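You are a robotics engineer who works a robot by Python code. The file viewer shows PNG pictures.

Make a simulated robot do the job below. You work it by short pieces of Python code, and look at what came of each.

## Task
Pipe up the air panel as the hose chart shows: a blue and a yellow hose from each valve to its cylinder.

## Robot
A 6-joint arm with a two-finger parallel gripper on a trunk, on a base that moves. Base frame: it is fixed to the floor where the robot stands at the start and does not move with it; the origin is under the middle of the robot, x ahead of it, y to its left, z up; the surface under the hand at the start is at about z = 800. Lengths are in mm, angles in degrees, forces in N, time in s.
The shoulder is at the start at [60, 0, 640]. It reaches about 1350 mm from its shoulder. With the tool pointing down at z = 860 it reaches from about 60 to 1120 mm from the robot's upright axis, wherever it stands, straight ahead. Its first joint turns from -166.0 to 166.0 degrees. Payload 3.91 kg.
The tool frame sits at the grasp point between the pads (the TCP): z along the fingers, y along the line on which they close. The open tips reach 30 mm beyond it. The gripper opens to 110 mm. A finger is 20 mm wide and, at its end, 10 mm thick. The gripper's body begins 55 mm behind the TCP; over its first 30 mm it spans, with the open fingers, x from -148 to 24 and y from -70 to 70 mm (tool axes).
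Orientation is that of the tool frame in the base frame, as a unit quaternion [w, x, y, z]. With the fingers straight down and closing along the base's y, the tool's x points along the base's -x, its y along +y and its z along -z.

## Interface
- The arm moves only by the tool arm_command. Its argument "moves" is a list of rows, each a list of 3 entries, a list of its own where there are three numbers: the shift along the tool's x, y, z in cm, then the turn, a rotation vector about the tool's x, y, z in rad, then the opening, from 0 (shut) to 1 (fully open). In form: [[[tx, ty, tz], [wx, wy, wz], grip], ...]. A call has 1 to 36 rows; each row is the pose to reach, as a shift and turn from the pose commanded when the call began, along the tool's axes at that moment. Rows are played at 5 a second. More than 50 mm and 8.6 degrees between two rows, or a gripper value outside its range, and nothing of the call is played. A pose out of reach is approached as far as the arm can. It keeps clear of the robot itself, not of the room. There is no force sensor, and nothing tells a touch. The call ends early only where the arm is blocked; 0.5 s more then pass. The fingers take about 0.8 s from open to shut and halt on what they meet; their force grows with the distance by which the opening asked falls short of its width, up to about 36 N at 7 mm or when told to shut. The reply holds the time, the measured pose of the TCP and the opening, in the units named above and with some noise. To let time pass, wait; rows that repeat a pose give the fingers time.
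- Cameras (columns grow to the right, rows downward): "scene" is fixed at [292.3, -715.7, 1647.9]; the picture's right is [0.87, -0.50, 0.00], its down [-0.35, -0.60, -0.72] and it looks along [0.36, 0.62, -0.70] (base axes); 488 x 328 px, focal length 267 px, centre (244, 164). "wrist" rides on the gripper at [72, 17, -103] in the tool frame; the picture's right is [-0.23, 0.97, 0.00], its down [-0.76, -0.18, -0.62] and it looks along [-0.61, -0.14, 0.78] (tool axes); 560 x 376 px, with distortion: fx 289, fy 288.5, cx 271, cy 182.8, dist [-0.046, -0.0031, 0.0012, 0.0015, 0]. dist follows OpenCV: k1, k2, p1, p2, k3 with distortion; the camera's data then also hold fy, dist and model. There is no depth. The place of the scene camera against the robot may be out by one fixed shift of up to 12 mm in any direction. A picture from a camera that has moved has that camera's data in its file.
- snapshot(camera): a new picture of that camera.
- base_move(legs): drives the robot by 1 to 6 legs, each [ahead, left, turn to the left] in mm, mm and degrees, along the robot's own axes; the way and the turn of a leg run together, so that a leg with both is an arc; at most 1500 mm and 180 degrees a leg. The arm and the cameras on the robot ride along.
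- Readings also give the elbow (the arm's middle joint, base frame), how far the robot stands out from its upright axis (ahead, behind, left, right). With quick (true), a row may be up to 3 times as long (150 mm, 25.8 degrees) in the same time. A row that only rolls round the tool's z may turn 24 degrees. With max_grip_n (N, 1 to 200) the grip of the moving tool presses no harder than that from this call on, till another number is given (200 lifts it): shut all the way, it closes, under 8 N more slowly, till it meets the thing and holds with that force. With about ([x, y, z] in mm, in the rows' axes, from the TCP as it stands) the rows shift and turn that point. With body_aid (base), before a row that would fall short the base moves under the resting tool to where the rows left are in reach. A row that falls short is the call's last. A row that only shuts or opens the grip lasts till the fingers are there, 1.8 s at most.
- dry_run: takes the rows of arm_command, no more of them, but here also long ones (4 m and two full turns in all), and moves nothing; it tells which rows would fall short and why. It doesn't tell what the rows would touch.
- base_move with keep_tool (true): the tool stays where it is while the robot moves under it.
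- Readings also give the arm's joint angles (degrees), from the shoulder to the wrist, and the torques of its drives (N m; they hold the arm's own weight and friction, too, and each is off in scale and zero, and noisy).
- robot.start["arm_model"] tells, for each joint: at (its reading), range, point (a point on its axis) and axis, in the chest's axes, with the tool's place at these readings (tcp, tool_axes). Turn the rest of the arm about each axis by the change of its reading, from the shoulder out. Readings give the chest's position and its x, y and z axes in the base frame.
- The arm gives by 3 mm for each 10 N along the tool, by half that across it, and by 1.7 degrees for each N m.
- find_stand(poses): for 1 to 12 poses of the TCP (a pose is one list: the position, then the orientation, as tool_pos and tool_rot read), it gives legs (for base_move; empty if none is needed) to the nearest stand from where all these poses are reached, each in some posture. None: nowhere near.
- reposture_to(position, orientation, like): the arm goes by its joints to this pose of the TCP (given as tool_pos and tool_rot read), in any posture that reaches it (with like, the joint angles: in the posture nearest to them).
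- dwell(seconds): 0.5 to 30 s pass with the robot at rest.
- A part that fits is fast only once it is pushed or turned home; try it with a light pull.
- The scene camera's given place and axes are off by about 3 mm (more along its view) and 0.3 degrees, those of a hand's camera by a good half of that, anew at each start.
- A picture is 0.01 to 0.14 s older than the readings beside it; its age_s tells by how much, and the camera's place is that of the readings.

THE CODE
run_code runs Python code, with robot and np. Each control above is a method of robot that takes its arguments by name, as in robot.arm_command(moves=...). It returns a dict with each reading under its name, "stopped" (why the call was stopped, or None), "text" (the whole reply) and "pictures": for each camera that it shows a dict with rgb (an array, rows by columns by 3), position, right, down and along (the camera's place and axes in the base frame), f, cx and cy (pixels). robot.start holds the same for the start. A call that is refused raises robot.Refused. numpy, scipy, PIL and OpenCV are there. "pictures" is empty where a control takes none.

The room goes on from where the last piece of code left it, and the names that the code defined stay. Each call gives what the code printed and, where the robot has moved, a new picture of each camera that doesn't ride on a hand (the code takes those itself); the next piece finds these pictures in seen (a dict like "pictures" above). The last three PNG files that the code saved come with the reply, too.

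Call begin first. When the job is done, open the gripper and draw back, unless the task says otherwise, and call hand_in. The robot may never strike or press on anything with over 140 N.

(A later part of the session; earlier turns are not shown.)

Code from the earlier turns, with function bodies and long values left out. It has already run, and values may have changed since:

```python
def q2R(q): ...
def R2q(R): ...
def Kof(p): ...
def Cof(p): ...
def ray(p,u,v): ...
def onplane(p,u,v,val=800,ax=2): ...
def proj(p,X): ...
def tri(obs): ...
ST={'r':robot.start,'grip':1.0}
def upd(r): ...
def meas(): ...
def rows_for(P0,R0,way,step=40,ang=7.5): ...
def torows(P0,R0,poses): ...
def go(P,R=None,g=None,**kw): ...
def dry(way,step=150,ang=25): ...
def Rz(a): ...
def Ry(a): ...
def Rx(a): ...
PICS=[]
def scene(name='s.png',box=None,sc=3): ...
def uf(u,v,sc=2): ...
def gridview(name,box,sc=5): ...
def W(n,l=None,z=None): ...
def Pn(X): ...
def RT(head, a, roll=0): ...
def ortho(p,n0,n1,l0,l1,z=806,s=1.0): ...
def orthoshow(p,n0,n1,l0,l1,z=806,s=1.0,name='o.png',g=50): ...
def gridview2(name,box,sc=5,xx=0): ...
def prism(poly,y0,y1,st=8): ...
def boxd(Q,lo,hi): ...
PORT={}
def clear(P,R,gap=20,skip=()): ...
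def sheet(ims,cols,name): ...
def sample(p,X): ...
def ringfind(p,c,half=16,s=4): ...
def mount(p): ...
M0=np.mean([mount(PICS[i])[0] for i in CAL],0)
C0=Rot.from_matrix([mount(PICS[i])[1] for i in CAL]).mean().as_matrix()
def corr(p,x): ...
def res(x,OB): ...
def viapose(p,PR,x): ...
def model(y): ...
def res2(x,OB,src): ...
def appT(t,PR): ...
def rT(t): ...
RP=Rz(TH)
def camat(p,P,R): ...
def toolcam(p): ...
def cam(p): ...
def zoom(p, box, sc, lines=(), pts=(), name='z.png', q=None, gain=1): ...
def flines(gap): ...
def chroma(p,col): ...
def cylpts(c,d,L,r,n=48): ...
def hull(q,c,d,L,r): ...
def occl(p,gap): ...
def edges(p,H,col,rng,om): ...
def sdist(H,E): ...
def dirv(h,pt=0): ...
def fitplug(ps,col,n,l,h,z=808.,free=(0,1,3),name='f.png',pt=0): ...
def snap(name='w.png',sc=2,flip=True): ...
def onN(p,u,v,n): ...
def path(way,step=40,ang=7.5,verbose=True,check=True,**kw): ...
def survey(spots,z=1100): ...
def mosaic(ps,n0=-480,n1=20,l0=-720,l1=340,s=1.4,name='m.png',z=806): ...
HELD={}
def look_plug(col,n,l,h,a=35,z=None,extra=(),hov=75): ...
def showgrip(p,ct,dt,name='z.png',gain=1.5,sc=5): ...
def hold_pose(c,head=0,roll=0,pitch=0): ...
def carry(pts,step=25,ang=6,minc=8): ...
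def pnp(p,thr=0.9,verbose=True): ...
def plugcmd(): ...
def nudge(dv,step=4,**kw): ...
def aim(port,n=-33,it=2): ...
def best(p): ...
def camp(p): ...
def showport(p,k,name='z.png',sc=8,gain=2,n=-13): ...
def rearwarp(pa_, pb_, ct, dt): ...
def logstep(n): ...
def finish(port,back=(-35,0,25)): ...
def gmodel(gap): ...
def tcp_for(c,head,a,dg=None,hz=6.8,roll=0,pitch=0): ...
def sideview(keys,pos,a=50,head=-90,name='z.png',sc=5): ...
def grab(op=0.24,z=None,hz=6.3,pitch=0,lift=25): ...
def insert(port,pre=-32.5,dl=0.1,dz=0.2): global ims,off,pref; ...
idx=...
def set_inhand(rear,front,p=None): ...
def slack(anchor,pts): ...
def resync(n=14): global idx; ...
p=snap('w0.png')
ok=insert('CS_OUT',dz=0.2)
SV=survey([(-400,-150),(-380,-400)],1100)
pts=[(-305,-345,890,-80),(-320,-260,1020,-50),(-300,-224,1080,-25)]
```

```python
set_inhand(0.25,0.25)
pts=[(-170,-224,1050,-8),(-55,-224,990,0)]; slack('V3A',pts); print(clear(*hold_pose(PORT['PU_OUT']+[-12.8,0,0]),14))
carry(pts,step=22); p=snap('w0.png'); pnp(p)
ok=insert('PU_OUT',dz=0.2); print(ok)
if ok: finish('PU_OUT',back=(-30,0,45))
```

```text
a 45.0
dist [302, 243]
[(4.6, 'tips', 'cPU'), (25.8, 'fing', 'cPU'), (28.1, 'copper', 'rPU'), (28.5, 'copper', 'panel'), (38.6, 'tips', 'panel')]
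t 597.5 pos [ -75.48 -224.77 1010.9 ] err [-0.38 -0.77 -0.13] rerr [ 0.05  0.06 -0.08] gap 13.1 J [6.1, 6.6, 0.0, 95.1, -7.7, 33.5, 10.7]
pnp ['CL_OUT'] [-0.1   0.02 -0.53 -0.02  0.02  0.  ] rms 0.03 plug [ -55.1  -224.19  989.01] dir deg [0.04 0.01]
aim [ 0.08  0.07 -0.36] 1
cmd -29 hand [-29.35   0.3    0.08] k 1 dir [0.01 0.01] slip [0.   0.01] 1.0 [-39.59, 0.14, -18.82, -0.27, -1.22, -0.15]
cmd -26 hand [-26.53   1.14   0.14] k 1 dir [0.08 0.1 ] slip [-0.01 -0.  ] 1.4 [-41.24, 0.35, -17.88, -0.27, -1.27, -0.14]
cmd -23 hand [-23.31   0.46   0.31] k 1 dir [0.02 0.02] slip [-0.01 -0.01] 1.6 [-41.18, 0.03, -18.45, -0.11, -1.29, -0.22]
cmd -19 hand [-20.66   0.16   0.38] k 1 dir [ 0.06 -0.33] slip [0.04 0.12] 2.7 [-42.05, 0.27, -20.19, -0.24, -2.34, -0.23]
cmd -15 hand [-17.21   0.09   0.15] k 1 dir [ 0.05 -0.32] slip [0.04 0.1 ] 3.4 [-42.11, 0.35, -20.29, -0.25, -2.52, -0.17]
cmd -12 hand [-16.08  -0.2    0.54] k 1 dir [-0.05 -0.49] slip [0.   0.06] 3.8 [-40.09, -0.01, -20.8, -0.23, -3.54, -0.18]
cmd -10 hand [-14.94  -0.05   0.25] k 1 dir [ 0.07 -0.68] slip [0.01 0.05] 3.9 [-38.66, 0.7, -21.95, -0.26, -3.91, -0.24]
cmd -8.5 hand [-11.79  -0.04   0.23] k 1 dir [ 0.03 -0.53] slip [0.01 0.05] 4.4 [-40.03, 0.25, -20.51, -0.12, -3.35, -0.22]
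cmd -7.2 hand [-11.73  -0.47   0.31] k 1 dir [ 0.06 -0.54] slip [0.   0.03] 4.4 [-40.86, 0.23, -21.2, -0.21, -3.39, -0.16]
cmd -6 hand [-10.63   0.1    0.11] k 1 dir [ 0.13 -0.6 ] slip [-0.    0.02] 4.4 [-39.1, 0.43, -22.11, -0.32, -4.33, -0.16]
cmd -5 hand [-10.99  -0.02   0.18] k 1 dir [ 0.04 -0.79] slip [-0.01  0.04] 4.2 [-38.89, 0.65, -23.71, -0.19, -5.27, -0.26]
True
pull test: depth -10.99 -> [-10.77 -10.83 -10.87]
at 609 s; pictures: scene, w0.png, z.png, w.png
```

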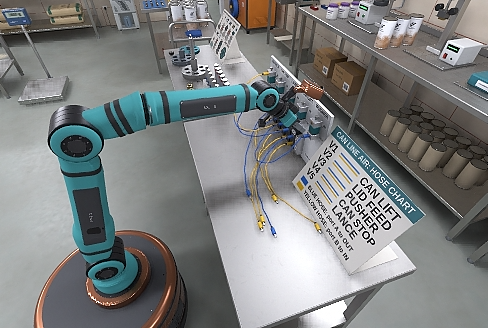

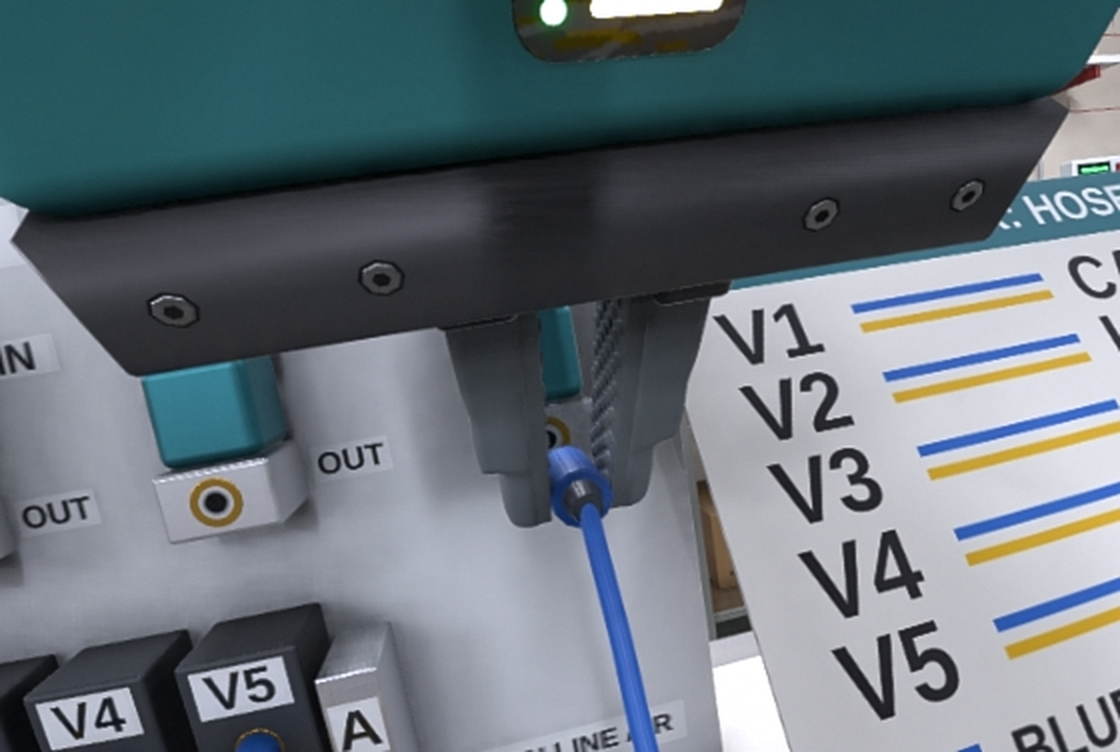

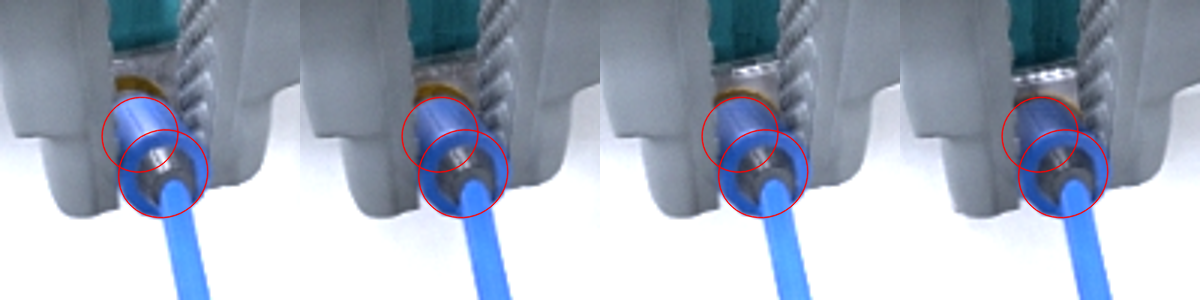

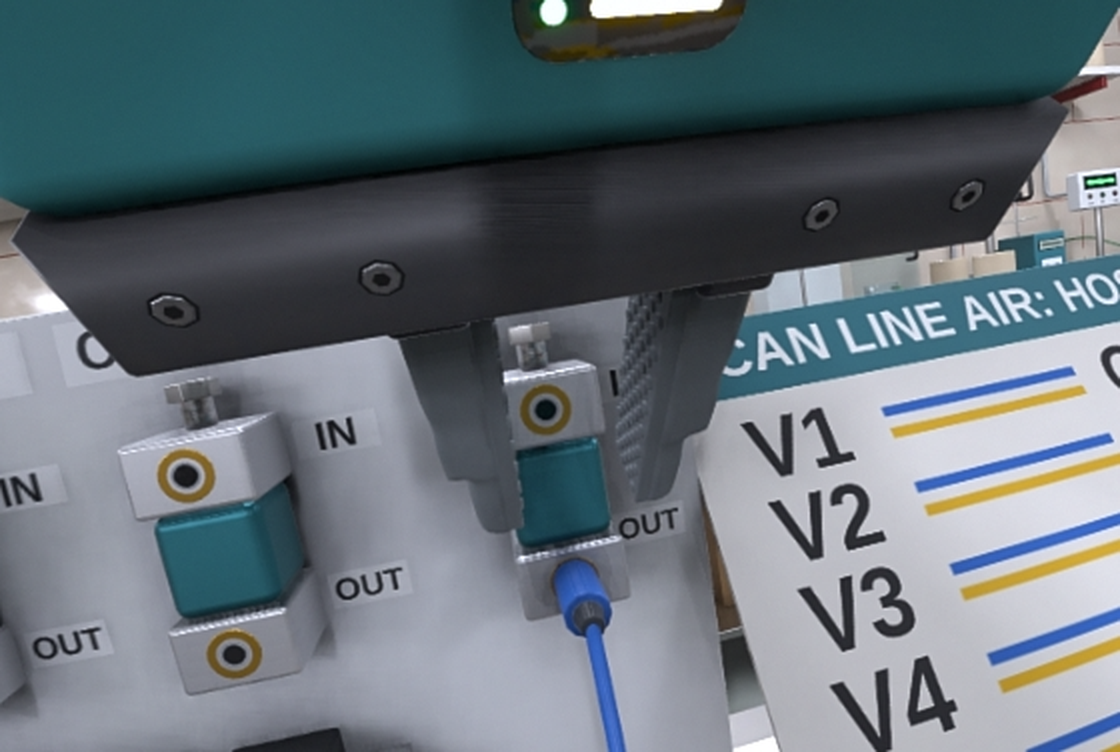

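```python
path([(W(-230,-260,1120),RT(-20,55),0.6),(W(-250,-450,1000),RT(-90,65),0.6)],verbose=False); resync()
x=look_plug('b',-246,-486,-93,a=45); grab(z=807.6)
pts=[(-255,-460,880,-90),(-350,-330,950,-70),(-390,-170,1020,-45),(-340,-60,1090,-25)]; slack('V5A',pts)
carry(pts,step=22); ps=scene('s.png',(190,60,350,250),6)
```

```text
resync 13 [-0.33 -0.04 -1.29]
plug [-247.2  -485.3   807.5   -93.89    0.     25.5     7.2 ] n [67] mad 0.1
[(0.7, 'tips', 'table'), (21.9, 'fing', 'table'), (38.2, 'cam', 'table'), (50.9, 'body', 'table'), (82.0, 'wrist', 'table')]
plug [-246.85 -486.21  806.78  -93.99    0.     25.5     7.2 ] n [68, 75] mad 0.55
t 617.6 pos [-245.14 -467.05  828.7 ] err [ 0.36 -0.07 -0.88] rerr [-0.09  0.16 -0.32] gap 26.3 J [14.7, 9.8, 0.0, 110.8, -48.8, 69.5, 113.5]
t 618.1 pos [-246.22 -464.41  829.2 ] err [-0.71  2.56 -0.38] rerr [-0.03  0.17 -0.17] gap 13.5 J [14.6, 9.8, 0.0, 110.7, -48.7, 69.6, 113.4]
in-hand shift axial 1.73 up 0.00
dist [419, 391, 382, 363]
t 626.1 pos [-359.15  -51.92 1111.6 ] err [-0.1  -0.81 -0.38] rerr [-0.15  0.15  0.06] gap 13.6 J [-25.8, -10.0, 0.0, 102.0, -42.1, 69.5, 71.6]
at 626 s; pictures: scene, f.png, z.png, s.png
```

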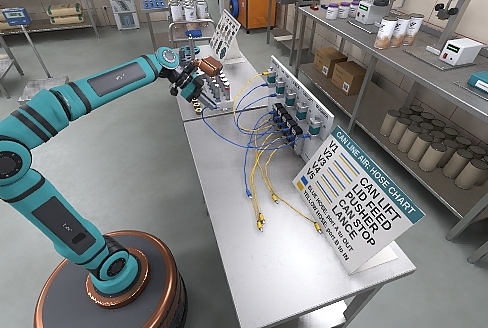

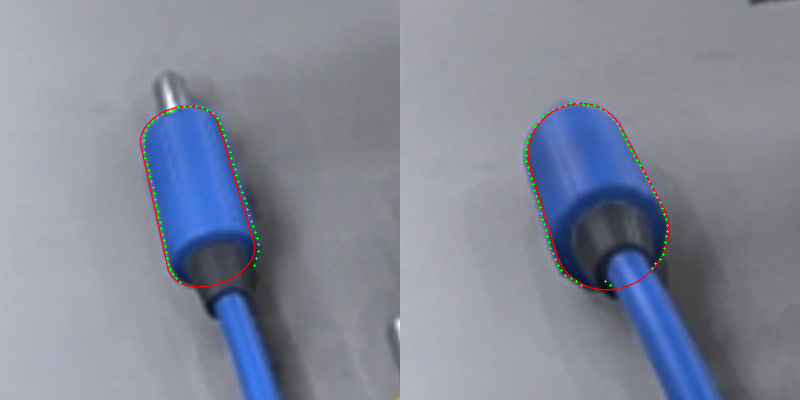

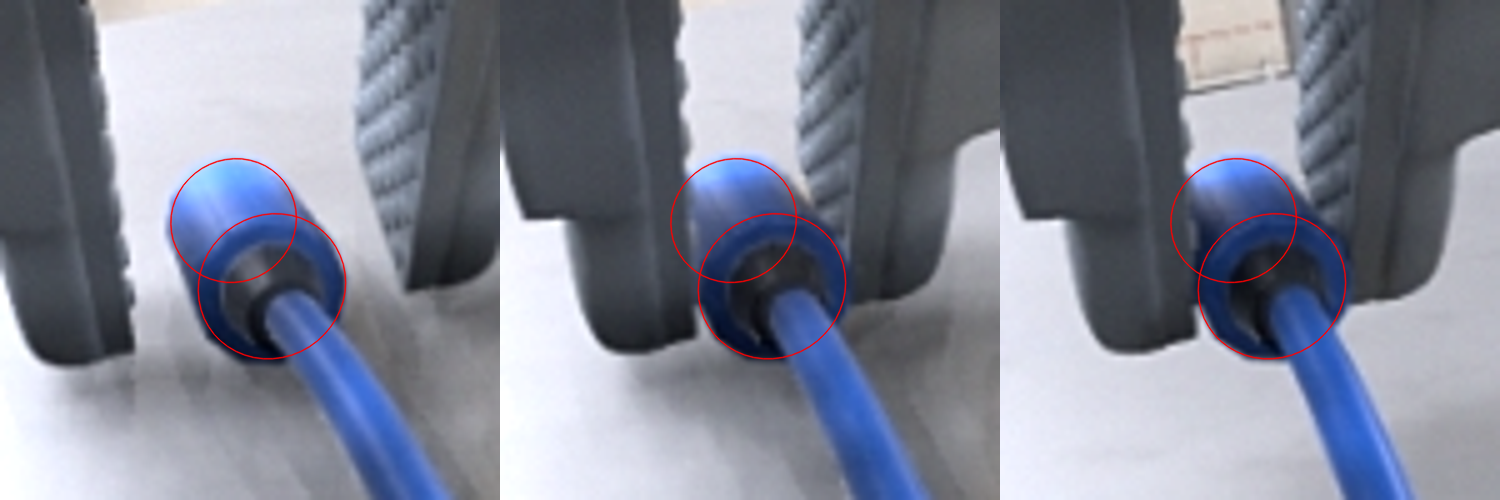

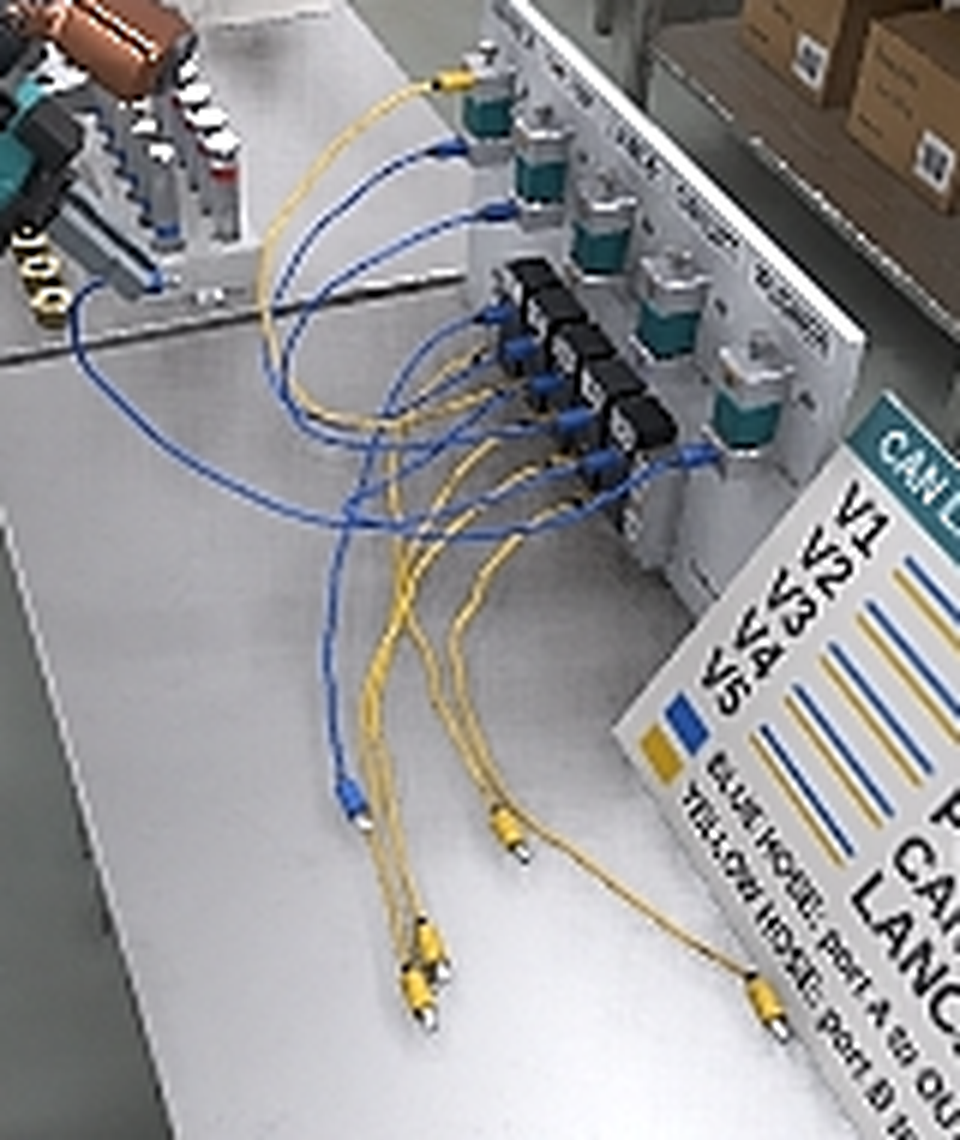

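```python
pts=[(-230,-10,1085,-10),(-110,0,1025,-2),(-55,0,990,0)]; slack('V5A',pts)
carry(pts,step=22); p=snap('w0.png'); pnp(p)
ok=insert('LA_OUT',dz=0.1); print(ok)
if ok:
    finish('LA_OUT',back=(-30,0,45)); go(W(-250,-60,1180),RT(0,60),0.6,verbose=False)
    SV=survey([(-400,-200),(-360,-420)],1080); mosaic(SV,n0=-450,n1=-20,l0=-600,l1=150,s=2)
```

```text
dist [286, 180, 140]
t 629.8 pos [ -76.65   -0.02 1011.4 ] err [-0.64 -0.02 -0.58] rerr [-0.12 -0.29 -0.12] gap 13.6 J [-11.9, 12.0, 0.0, 88.0, -26.5, 40.1, 38.2]
pnp ['CL_OUT'] [-0.15 -0.21  0.2  -0.01 -0.   -0.01] rms 0.02 plug [-55.12  -0.42 990.06] dir deg [0.09 0.16]
aim [ 0.78 -0.05 -0.01] 1
cmd -29 hand [-28.9   -0.02   0.14] k 1 dir [0.08 0.17] slip [-0.02 -0.01] 1.4 [-46.03, 0.51, -17.88, -0.44, -1.08, -0.2]
cmd -26 hand [-26.1    0.22   0.31] k 1 dir [0.09 0.14] slip [-0.01 -0.03] 1.5 [-47.4, 0.07, -17.89, -0.58, -1.06, -0.15]
cmd -23 hand [-23.07   0.41   0.15] k 1 dir [0.09 0.06] slip [-0.02 -0.03] 2.2 [-47.21, 0.41, -18.59, -0.48, -1.1, -0.2]
cmd -19 hand [-19.32  -0.09  -0.7 ] k 1 dir [ 0.13 -0.19] slip [-0.02 -0.02] 2.6 [-50.37, 0.45, -20.34, -0.75, -2.07, -0.2]
cmd -15 hand [-15.84  -0.17  -0.75] k 1 dir [ 0.2  -0.18] slip [-0.02 -0.02] 3.5 [-48.04, 0.47, -20.3, -0.86, -2.11, -0.16]
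cmd -12 hand [-14.83   0.32  -0.65] k 1 dir [-0.01 -0.33] slip [-0.08 -0.04] 4.1 [-46.1, 0.02, -20.74, -1.07, -2.79, -0.19]
cmd -10 hand [-11.8   -0.18  -0.71] k 1 dir [-0.07 -0.36] slip [-0.08 -0.05] 5.0 [-45.91, 0.47, -20.23, -0.94, -2.91, -0.13]
cmd -8.5 hand [-11.47   0.47  -0.42] k 1 dir [-0.03 -0.32] slip [-0.02 -0.06] 5.0 [-45.43, 0.54, -19.92, -1.05, -2.84, -0.16]
cmd -7.2 hand [-9.88  0.19 -0.46] k 1 dir [-0.05 -0.42] slip [-0.08 -0.06] 4.9 [-46.25, 0.26, -20.63, -0.82, -3.05, -0.26]
cmd -6 hand [-9.89  0.2  -0.45] k 1 dir [-0.02 -0.43] slip [-0.06 -0.06] 5.3 [-45.39, 0.66, -21.36, -1.21, -3.21, -0.15]
cmd -5 hand [-9.76  0.13 -0.65] k 1 dir [-0.   -0.62] slip [-0.08 -0.05] 5.0 [-45.16, -0.04, -22.49, -1.24, -4.4, -0.12]
False
at 637 s; pictures: scene, w0.png, z.png
```

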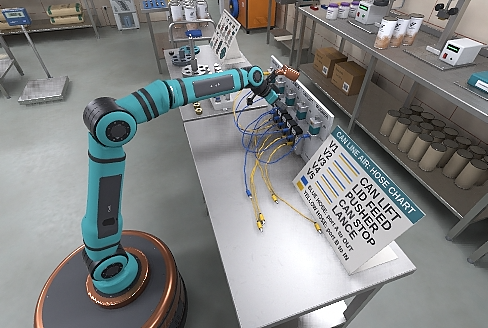

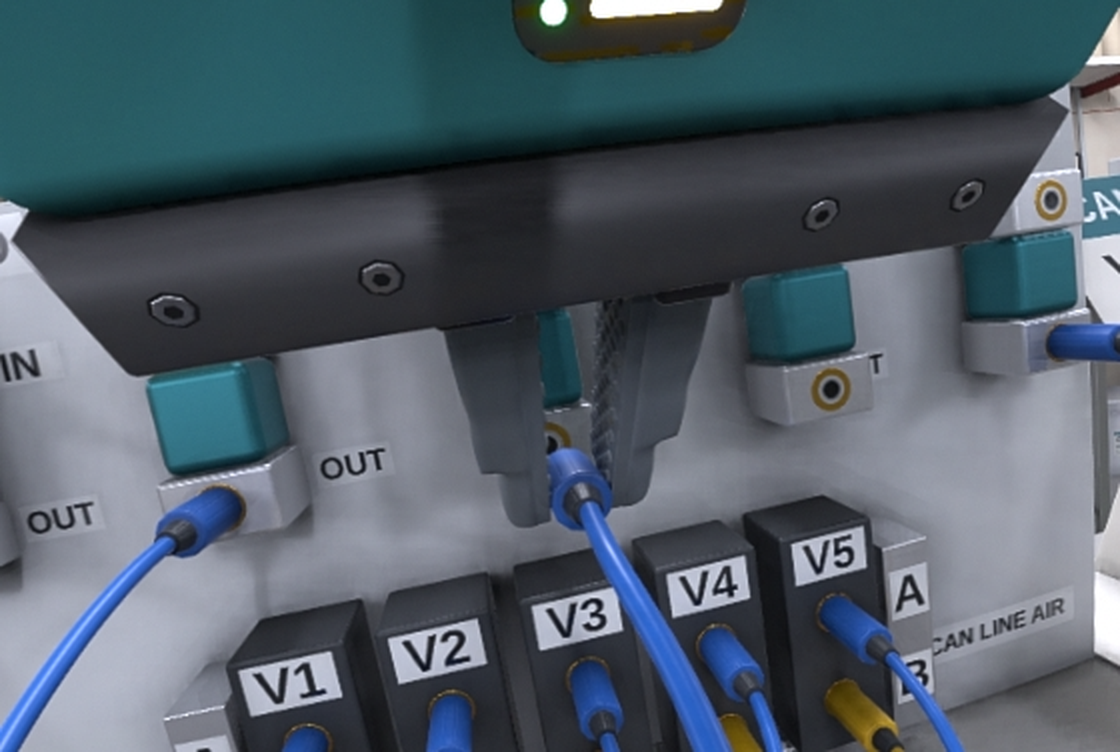

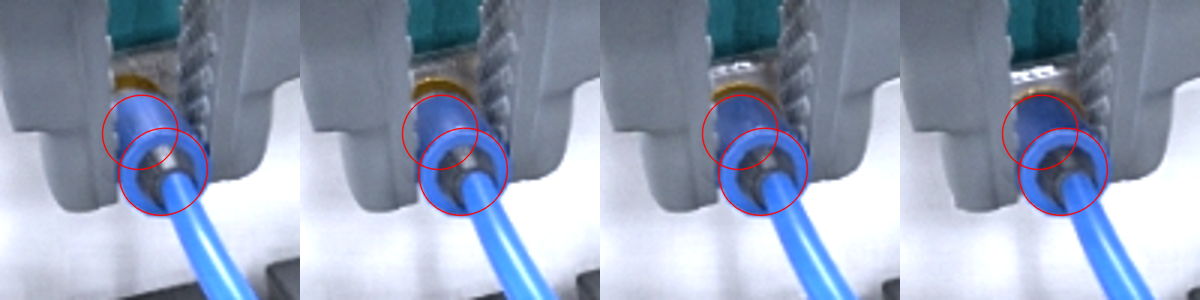

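```python
nudge([1.2,0,0]); p=snap(None); p['loaded']=1; c,d,k=pnp(p); HELD['depth']=c[0]
finish('LA_OUT',back=(-30,0,45)); go(W(-250,-60,1180),RT(0,60),0.6,verbose=False)
SV=survey([(-400,-200),(-360,-420)],1080); mosaic(SV,n0=-450,n1=-20,l0=-600,l1=150,s=2)
```

```text
pnp ['CL_OUT'] [ 0.34  0.25  0.05 -0.   -0.    0.01] rms 0.02 plug [-10.1    0.46 989.51] dir deg [-0.02 -0.8 ]
pull test: depth -10.1 -> [ -9.7   -9.99 -10.01]
at 647 s; pictures: scene, w.png, m.png
```

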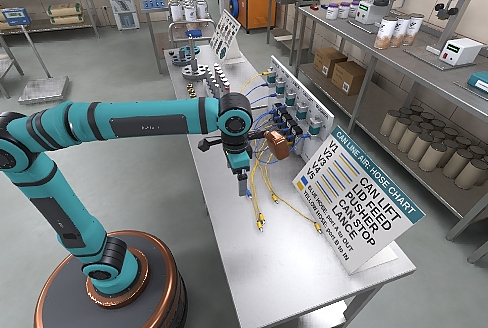

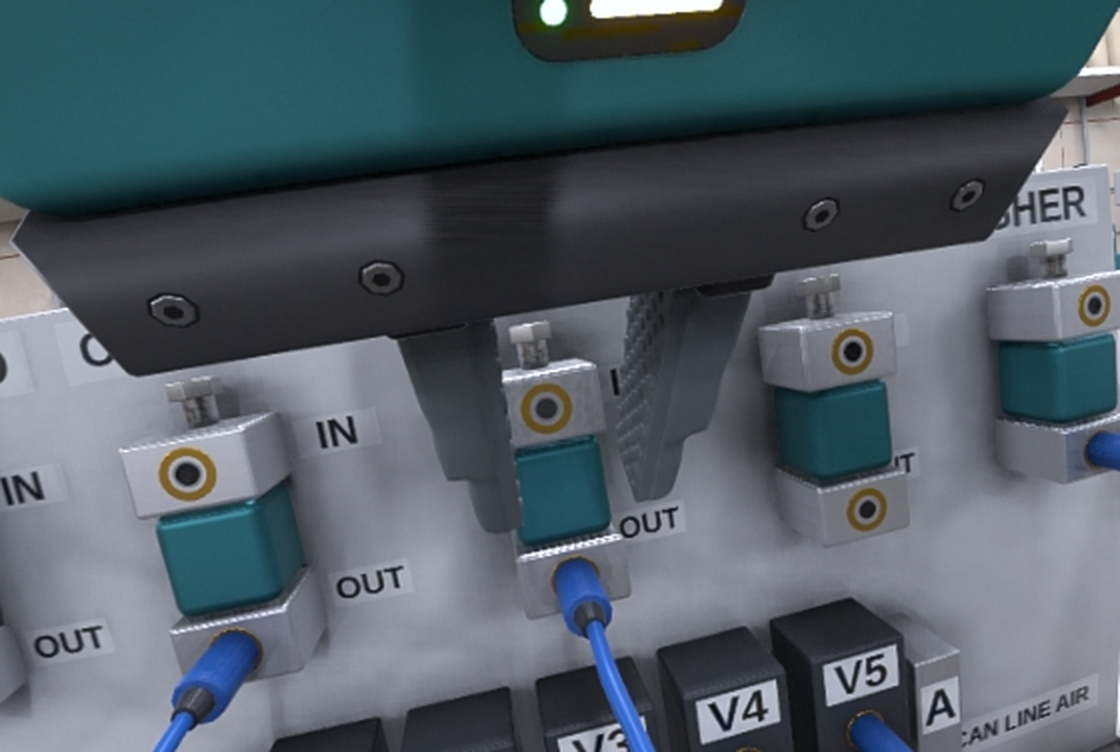

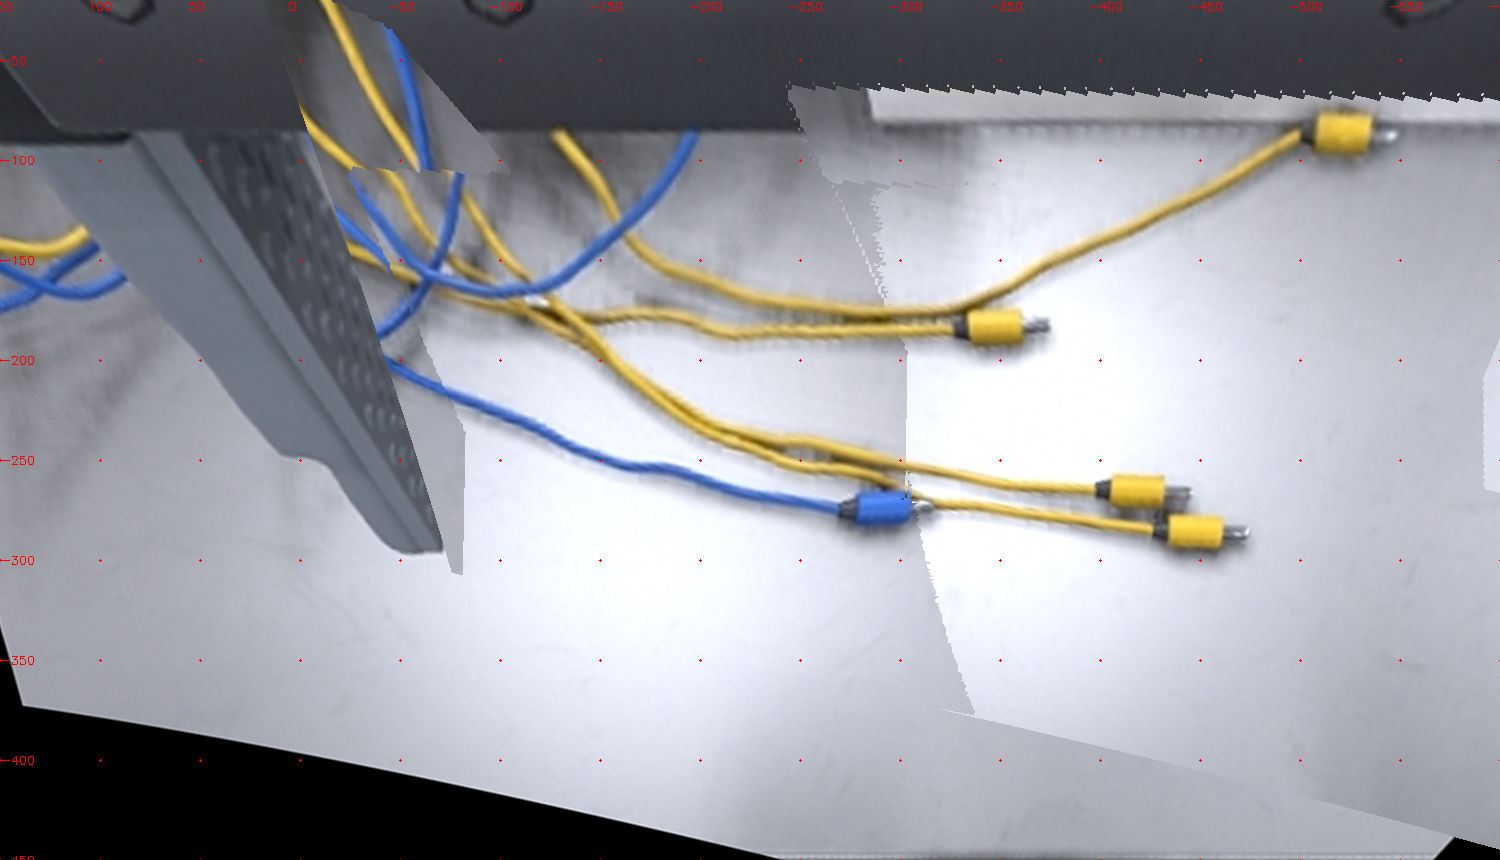

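```python
resync()
go(W(-286,-420,980),RT(-90,65),0.6,verbose=False)
x=look_plug('y',-286,-448,-93,a=45)
P,R,_,_=tcp_for(np.array([x[0],x[1],807.8])+dirv(x[3])*17,x[3],45,hz=6.0)
go(P+[0,0,25],R,0.2); go(P,R,step=7); p=snap('w1.png')
```

```text
resync 14 [-0.81  0.13  0.18]
plug [-286.01 -446.48  807.5   -91.64    0.     25.5     7.2 ] n [70] mad 0.1
[(0.7, 'tips', 'table'), (21.9, 'fing', 'table'), (38.2, 'cam', 'table'), (50.9, 'body', 'table'), (82.0, 'wrist', 'table')]
plug [-285.75 -446.35  807.77  -91.57    0.     25.5     7.2 ] n [70, 78] mad 0.25
t 653.0 pos [-285.2 -442.4  854.5] err [ 0.48  1.67 -0.58] rerr [0.2  0.44 0.02] gap 22.3 J [12.7, 4.7, 0.0, 114.2, -48.1, 70.6, 111.9]
t 654.2 pos [-285.28 -442.52  829.6 ] err [ 0.4   1.55 -0.48] rerr [0.3  0.33 0.08] gap 22.3 J [12.7, 5.8, 0.0, 115.8, -48.9, 68.8, 114.1]
at 654 s; pictures: scene, w.png, f.png, w1.png
```

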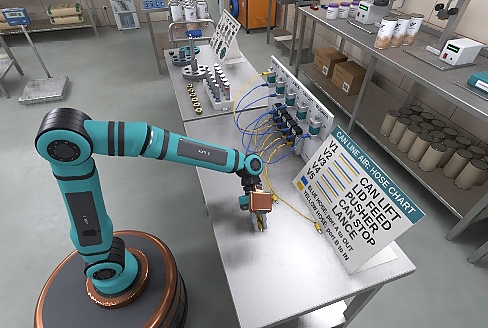

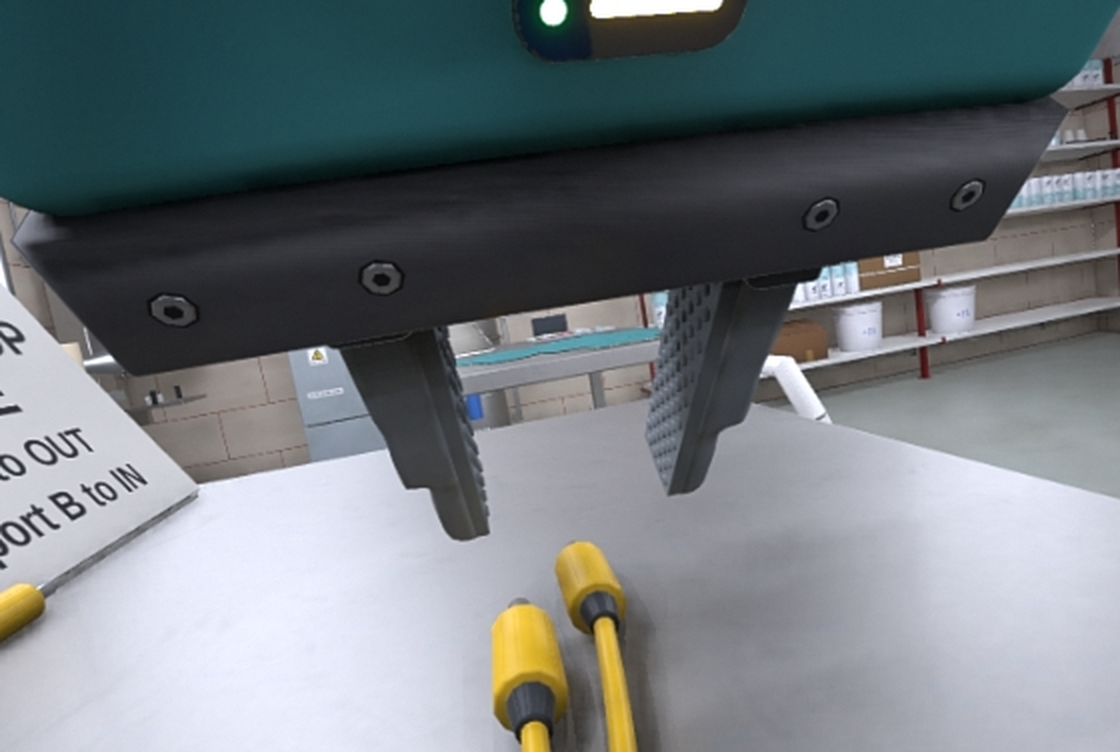

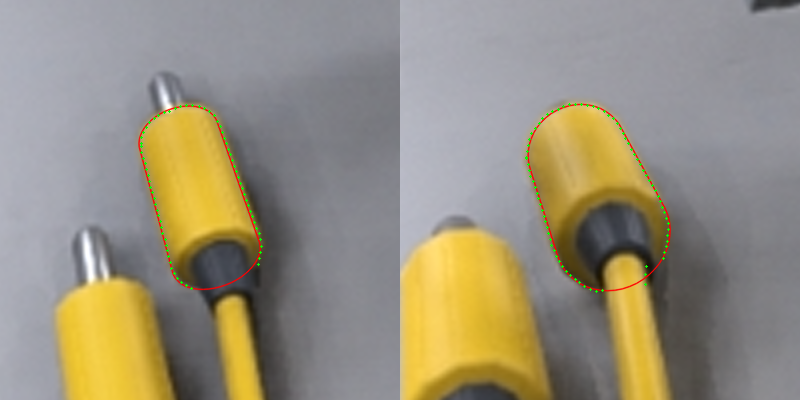

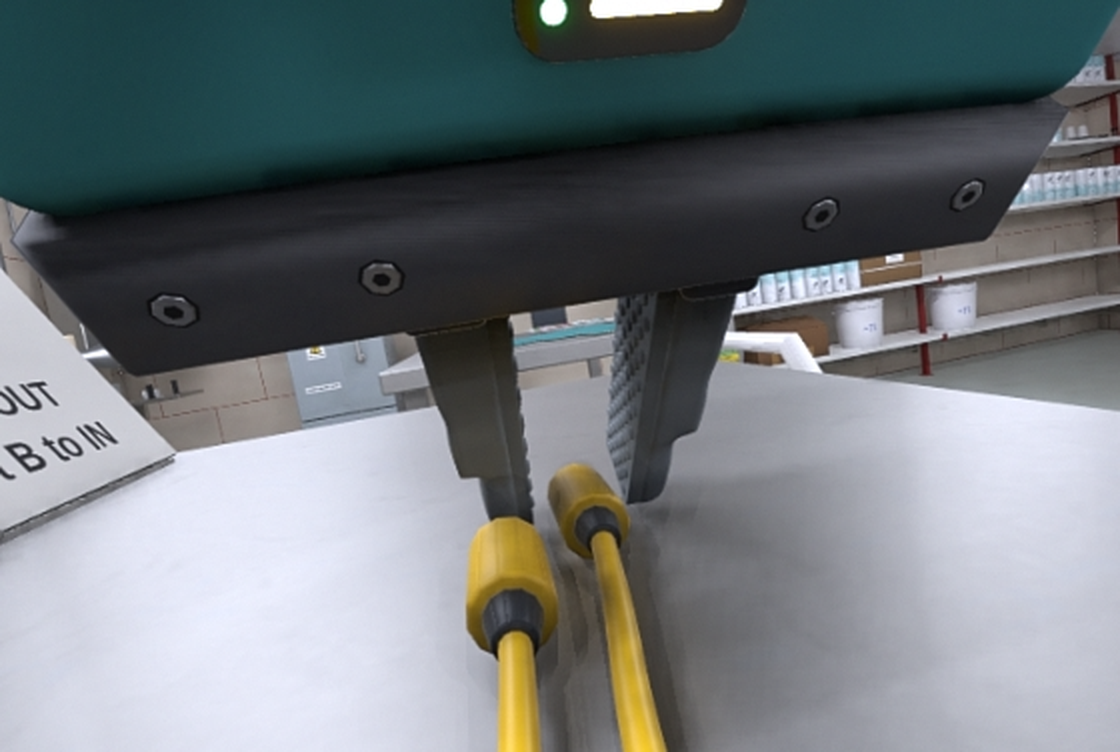

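```python
go(P,R,0.0); D=RP@np.array([-28,6,0.])
path([(P+[0,0,4],R),(P+D+[0,0,4],R),(P+D+[0,0,0.3],R)],step=8); go(P+D+[0,0,0.3],R,0.25); go(P+D+[0,0,40],R,step=15)
x=look_plug('y',x[0]-28,x[1]+6,x[3],a=45)
```

```text
t 654.8 pos [-285.28 -442.52  829.7 ] err [ 0.4   1.55 -0.38] rerr [ 0.23  0.39 -0.09] gap 13.6 J [12.7, 5.8, 0.0, 115.8, -48.9, 68.8, 114.0]
t 656.4 pos [-312.33 -437.99  830.4 ] err [1.35 0.08 0.02] rerr [ 0.24  0.32 -0.07] gap 13.7 J [12.1, 3.3, 0.0, 118.7, -48.8, 69.0, 114.7]
t 657.0 pos [-312.84 -438.    830.  ] err [ 0.84  0.07 -0.38] rerr [-0.01  0.22  0.21] gap 27.3 J [12.1, 3.2, 0.0, 118.9, -49.1, 68.7, 115.2]
t 658.2 pos [-313.19 -436.85  869.8 ] err [ 0.49  1.22 -0.28] rerr [-0.01  0.22  0.21] gap 27.3 J [12.0, 1.4, 0.0, 116.3, -47.9, 71.6, 111.7]
plug [-311.9  -440.26  807.5   -98.83    0.     25.5     7.2 ] n [69] mad 0.13
[(0.7, 'tips', 'table'), (21.9, 'fing', 'table'), (38.2, 'cam', 'table'), (50.9, 'body', 'table'), (82.0, 'wrist', 'table')]
plug [-311.77 -440.66  807.25  -99.      0.     25.5     7.2 ] n [69, 78] mad 0.18
at 661 s; pictures: scene, w.png, f.png
```

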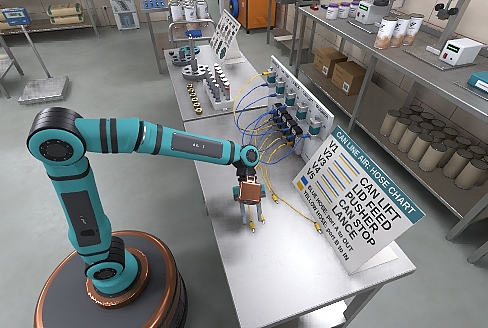

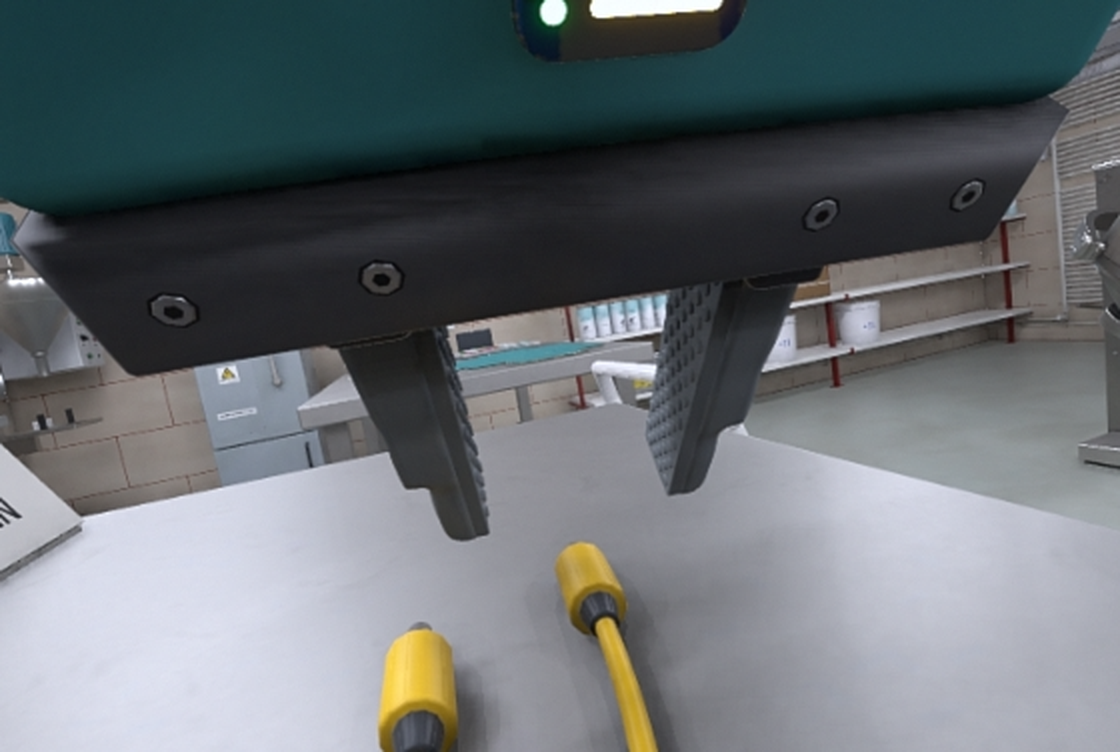

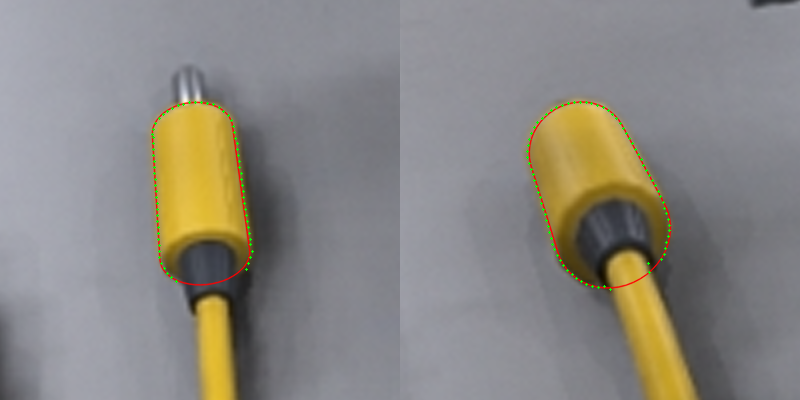

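```python
grab(z=807.6)
pts=[(-300,-410,900,-95),(-320,-300,1000,-75),(-370,-150,1040,-45)]; slack('V4B',pts); slack('V3B',pts)
carry(pts,step=22); ps=scene('s.png',(210,80,330,250),8)
```

```text
t 663.8 pos [-308.83 -421.39  829.1 ] err [-0.08  0.22 -0.48] rerr [-0.06 -0.09 -0.08] gap 26.4 J [10.6, 5.3, 0.0, 116.5, -46.2, 74.5, 120.0]
t 664.6 pos [-309.85 -421.91  830.3 ] err [-1.09 -0.3   0.72] rerr [-0.19  0.05 -0.23] gap 13.8 J [10.7, 5.4, 0.0, 116.4, -46.2, 74.5, 119.8]
in-hand shift axial -0.60 up -0.01
dist [447, 404, 394]
dist [490, 438, 410]
t 670.1 pos [-383.26 -137.38 1062.8 ] err [-0.05 -0.59  0.8 ] rerr [0.08 0.02 0.15] gap 13.8 J [-21.3, -12.0, 0.0, 109.0, -45.4, 76.9, 87.0]
at 670 s; pictures: scene, z.png, s.png
```

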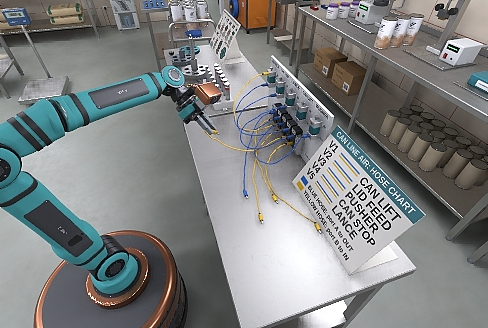

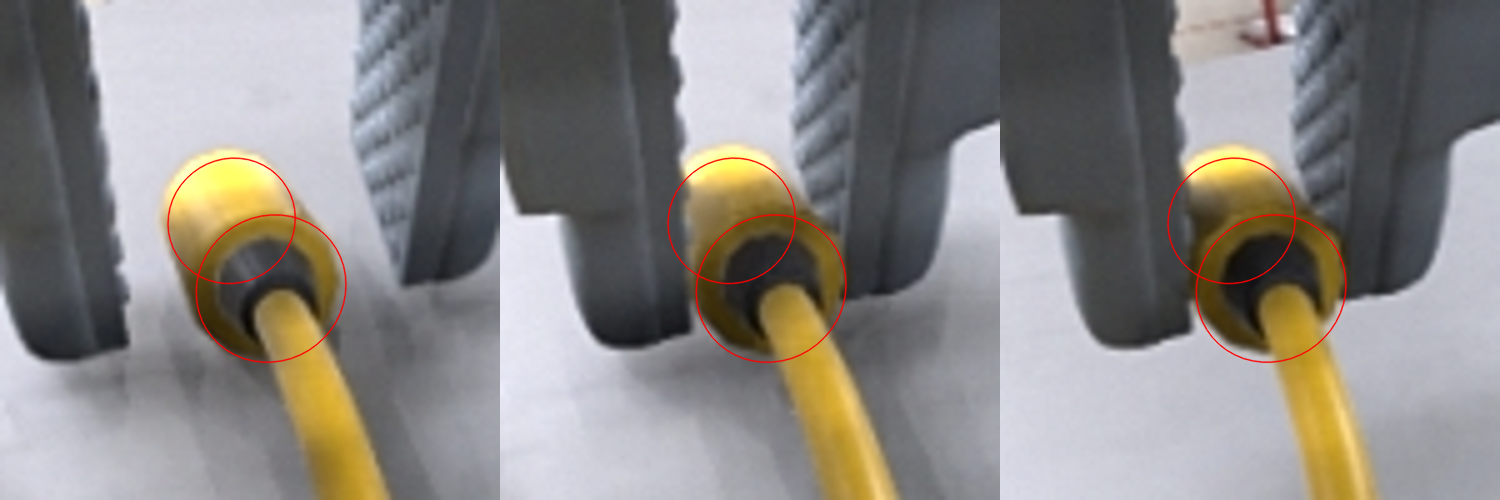

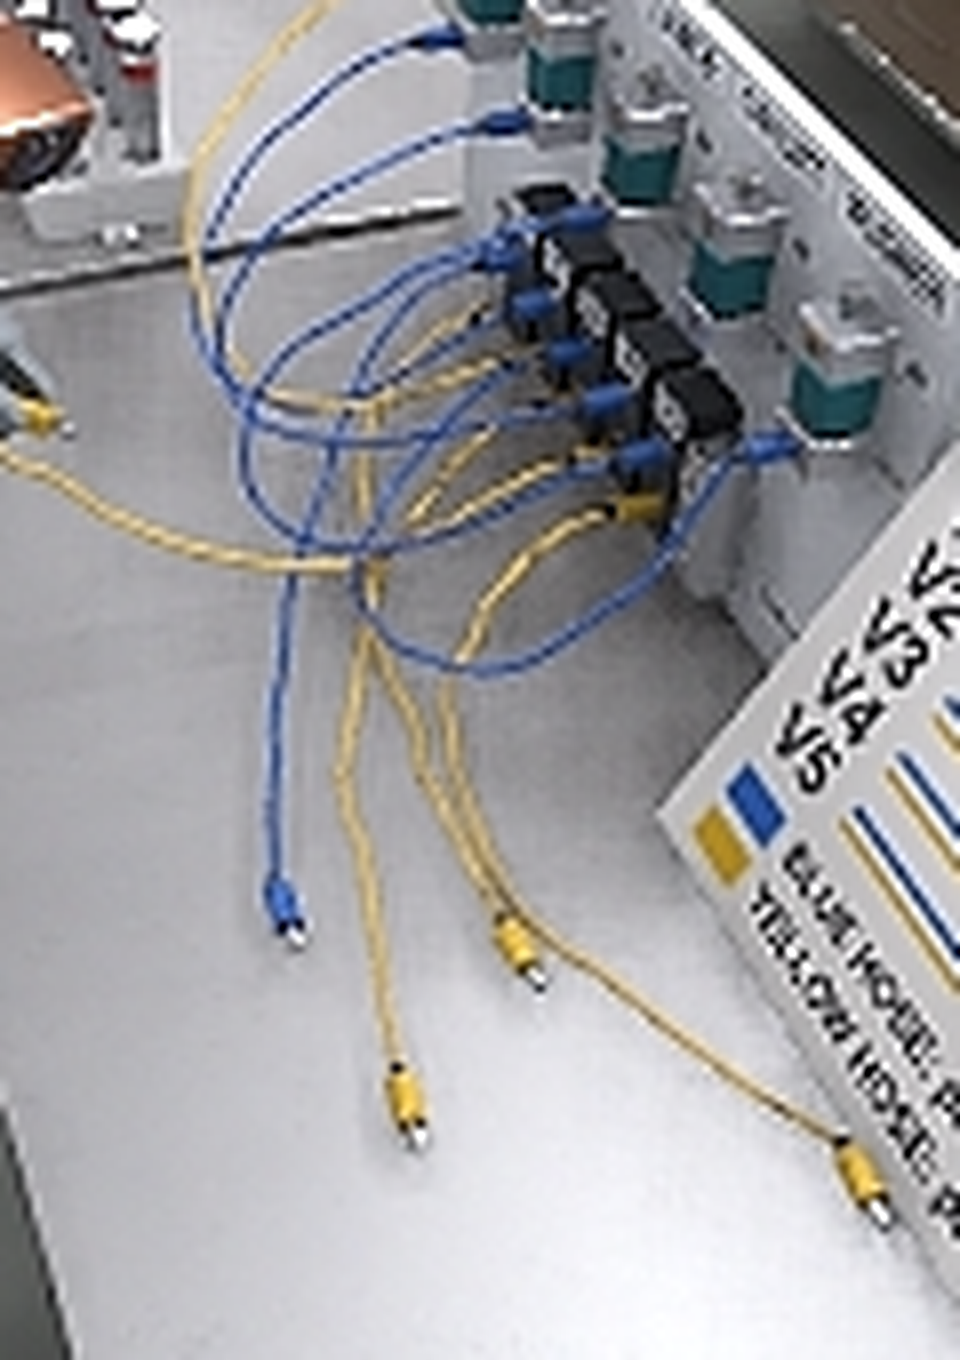

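```python
set_inhand(0.7,0.95)
pts=[(-350,0,1040,-10,0,10)]; slack('V4B',pts)
carry(pts,step=22); p=snap('w0.png',sc=3); ps=scene('s.png',(210,80,330,250),7)
```

```text
a 45.561705332566554
dist [368]
t 672.1 pos [-365.06    2.34 1065.2 ] err [-0.8  -0.17  0.96] rerr [-0.19  0.11  0.03] gap 13.8 J [-26.0, -8.5, 0.0, 103.0, -27.9, 63.6, 55.9]
at 672 s; pictures: scene, z.png, w0.png, s.png
```

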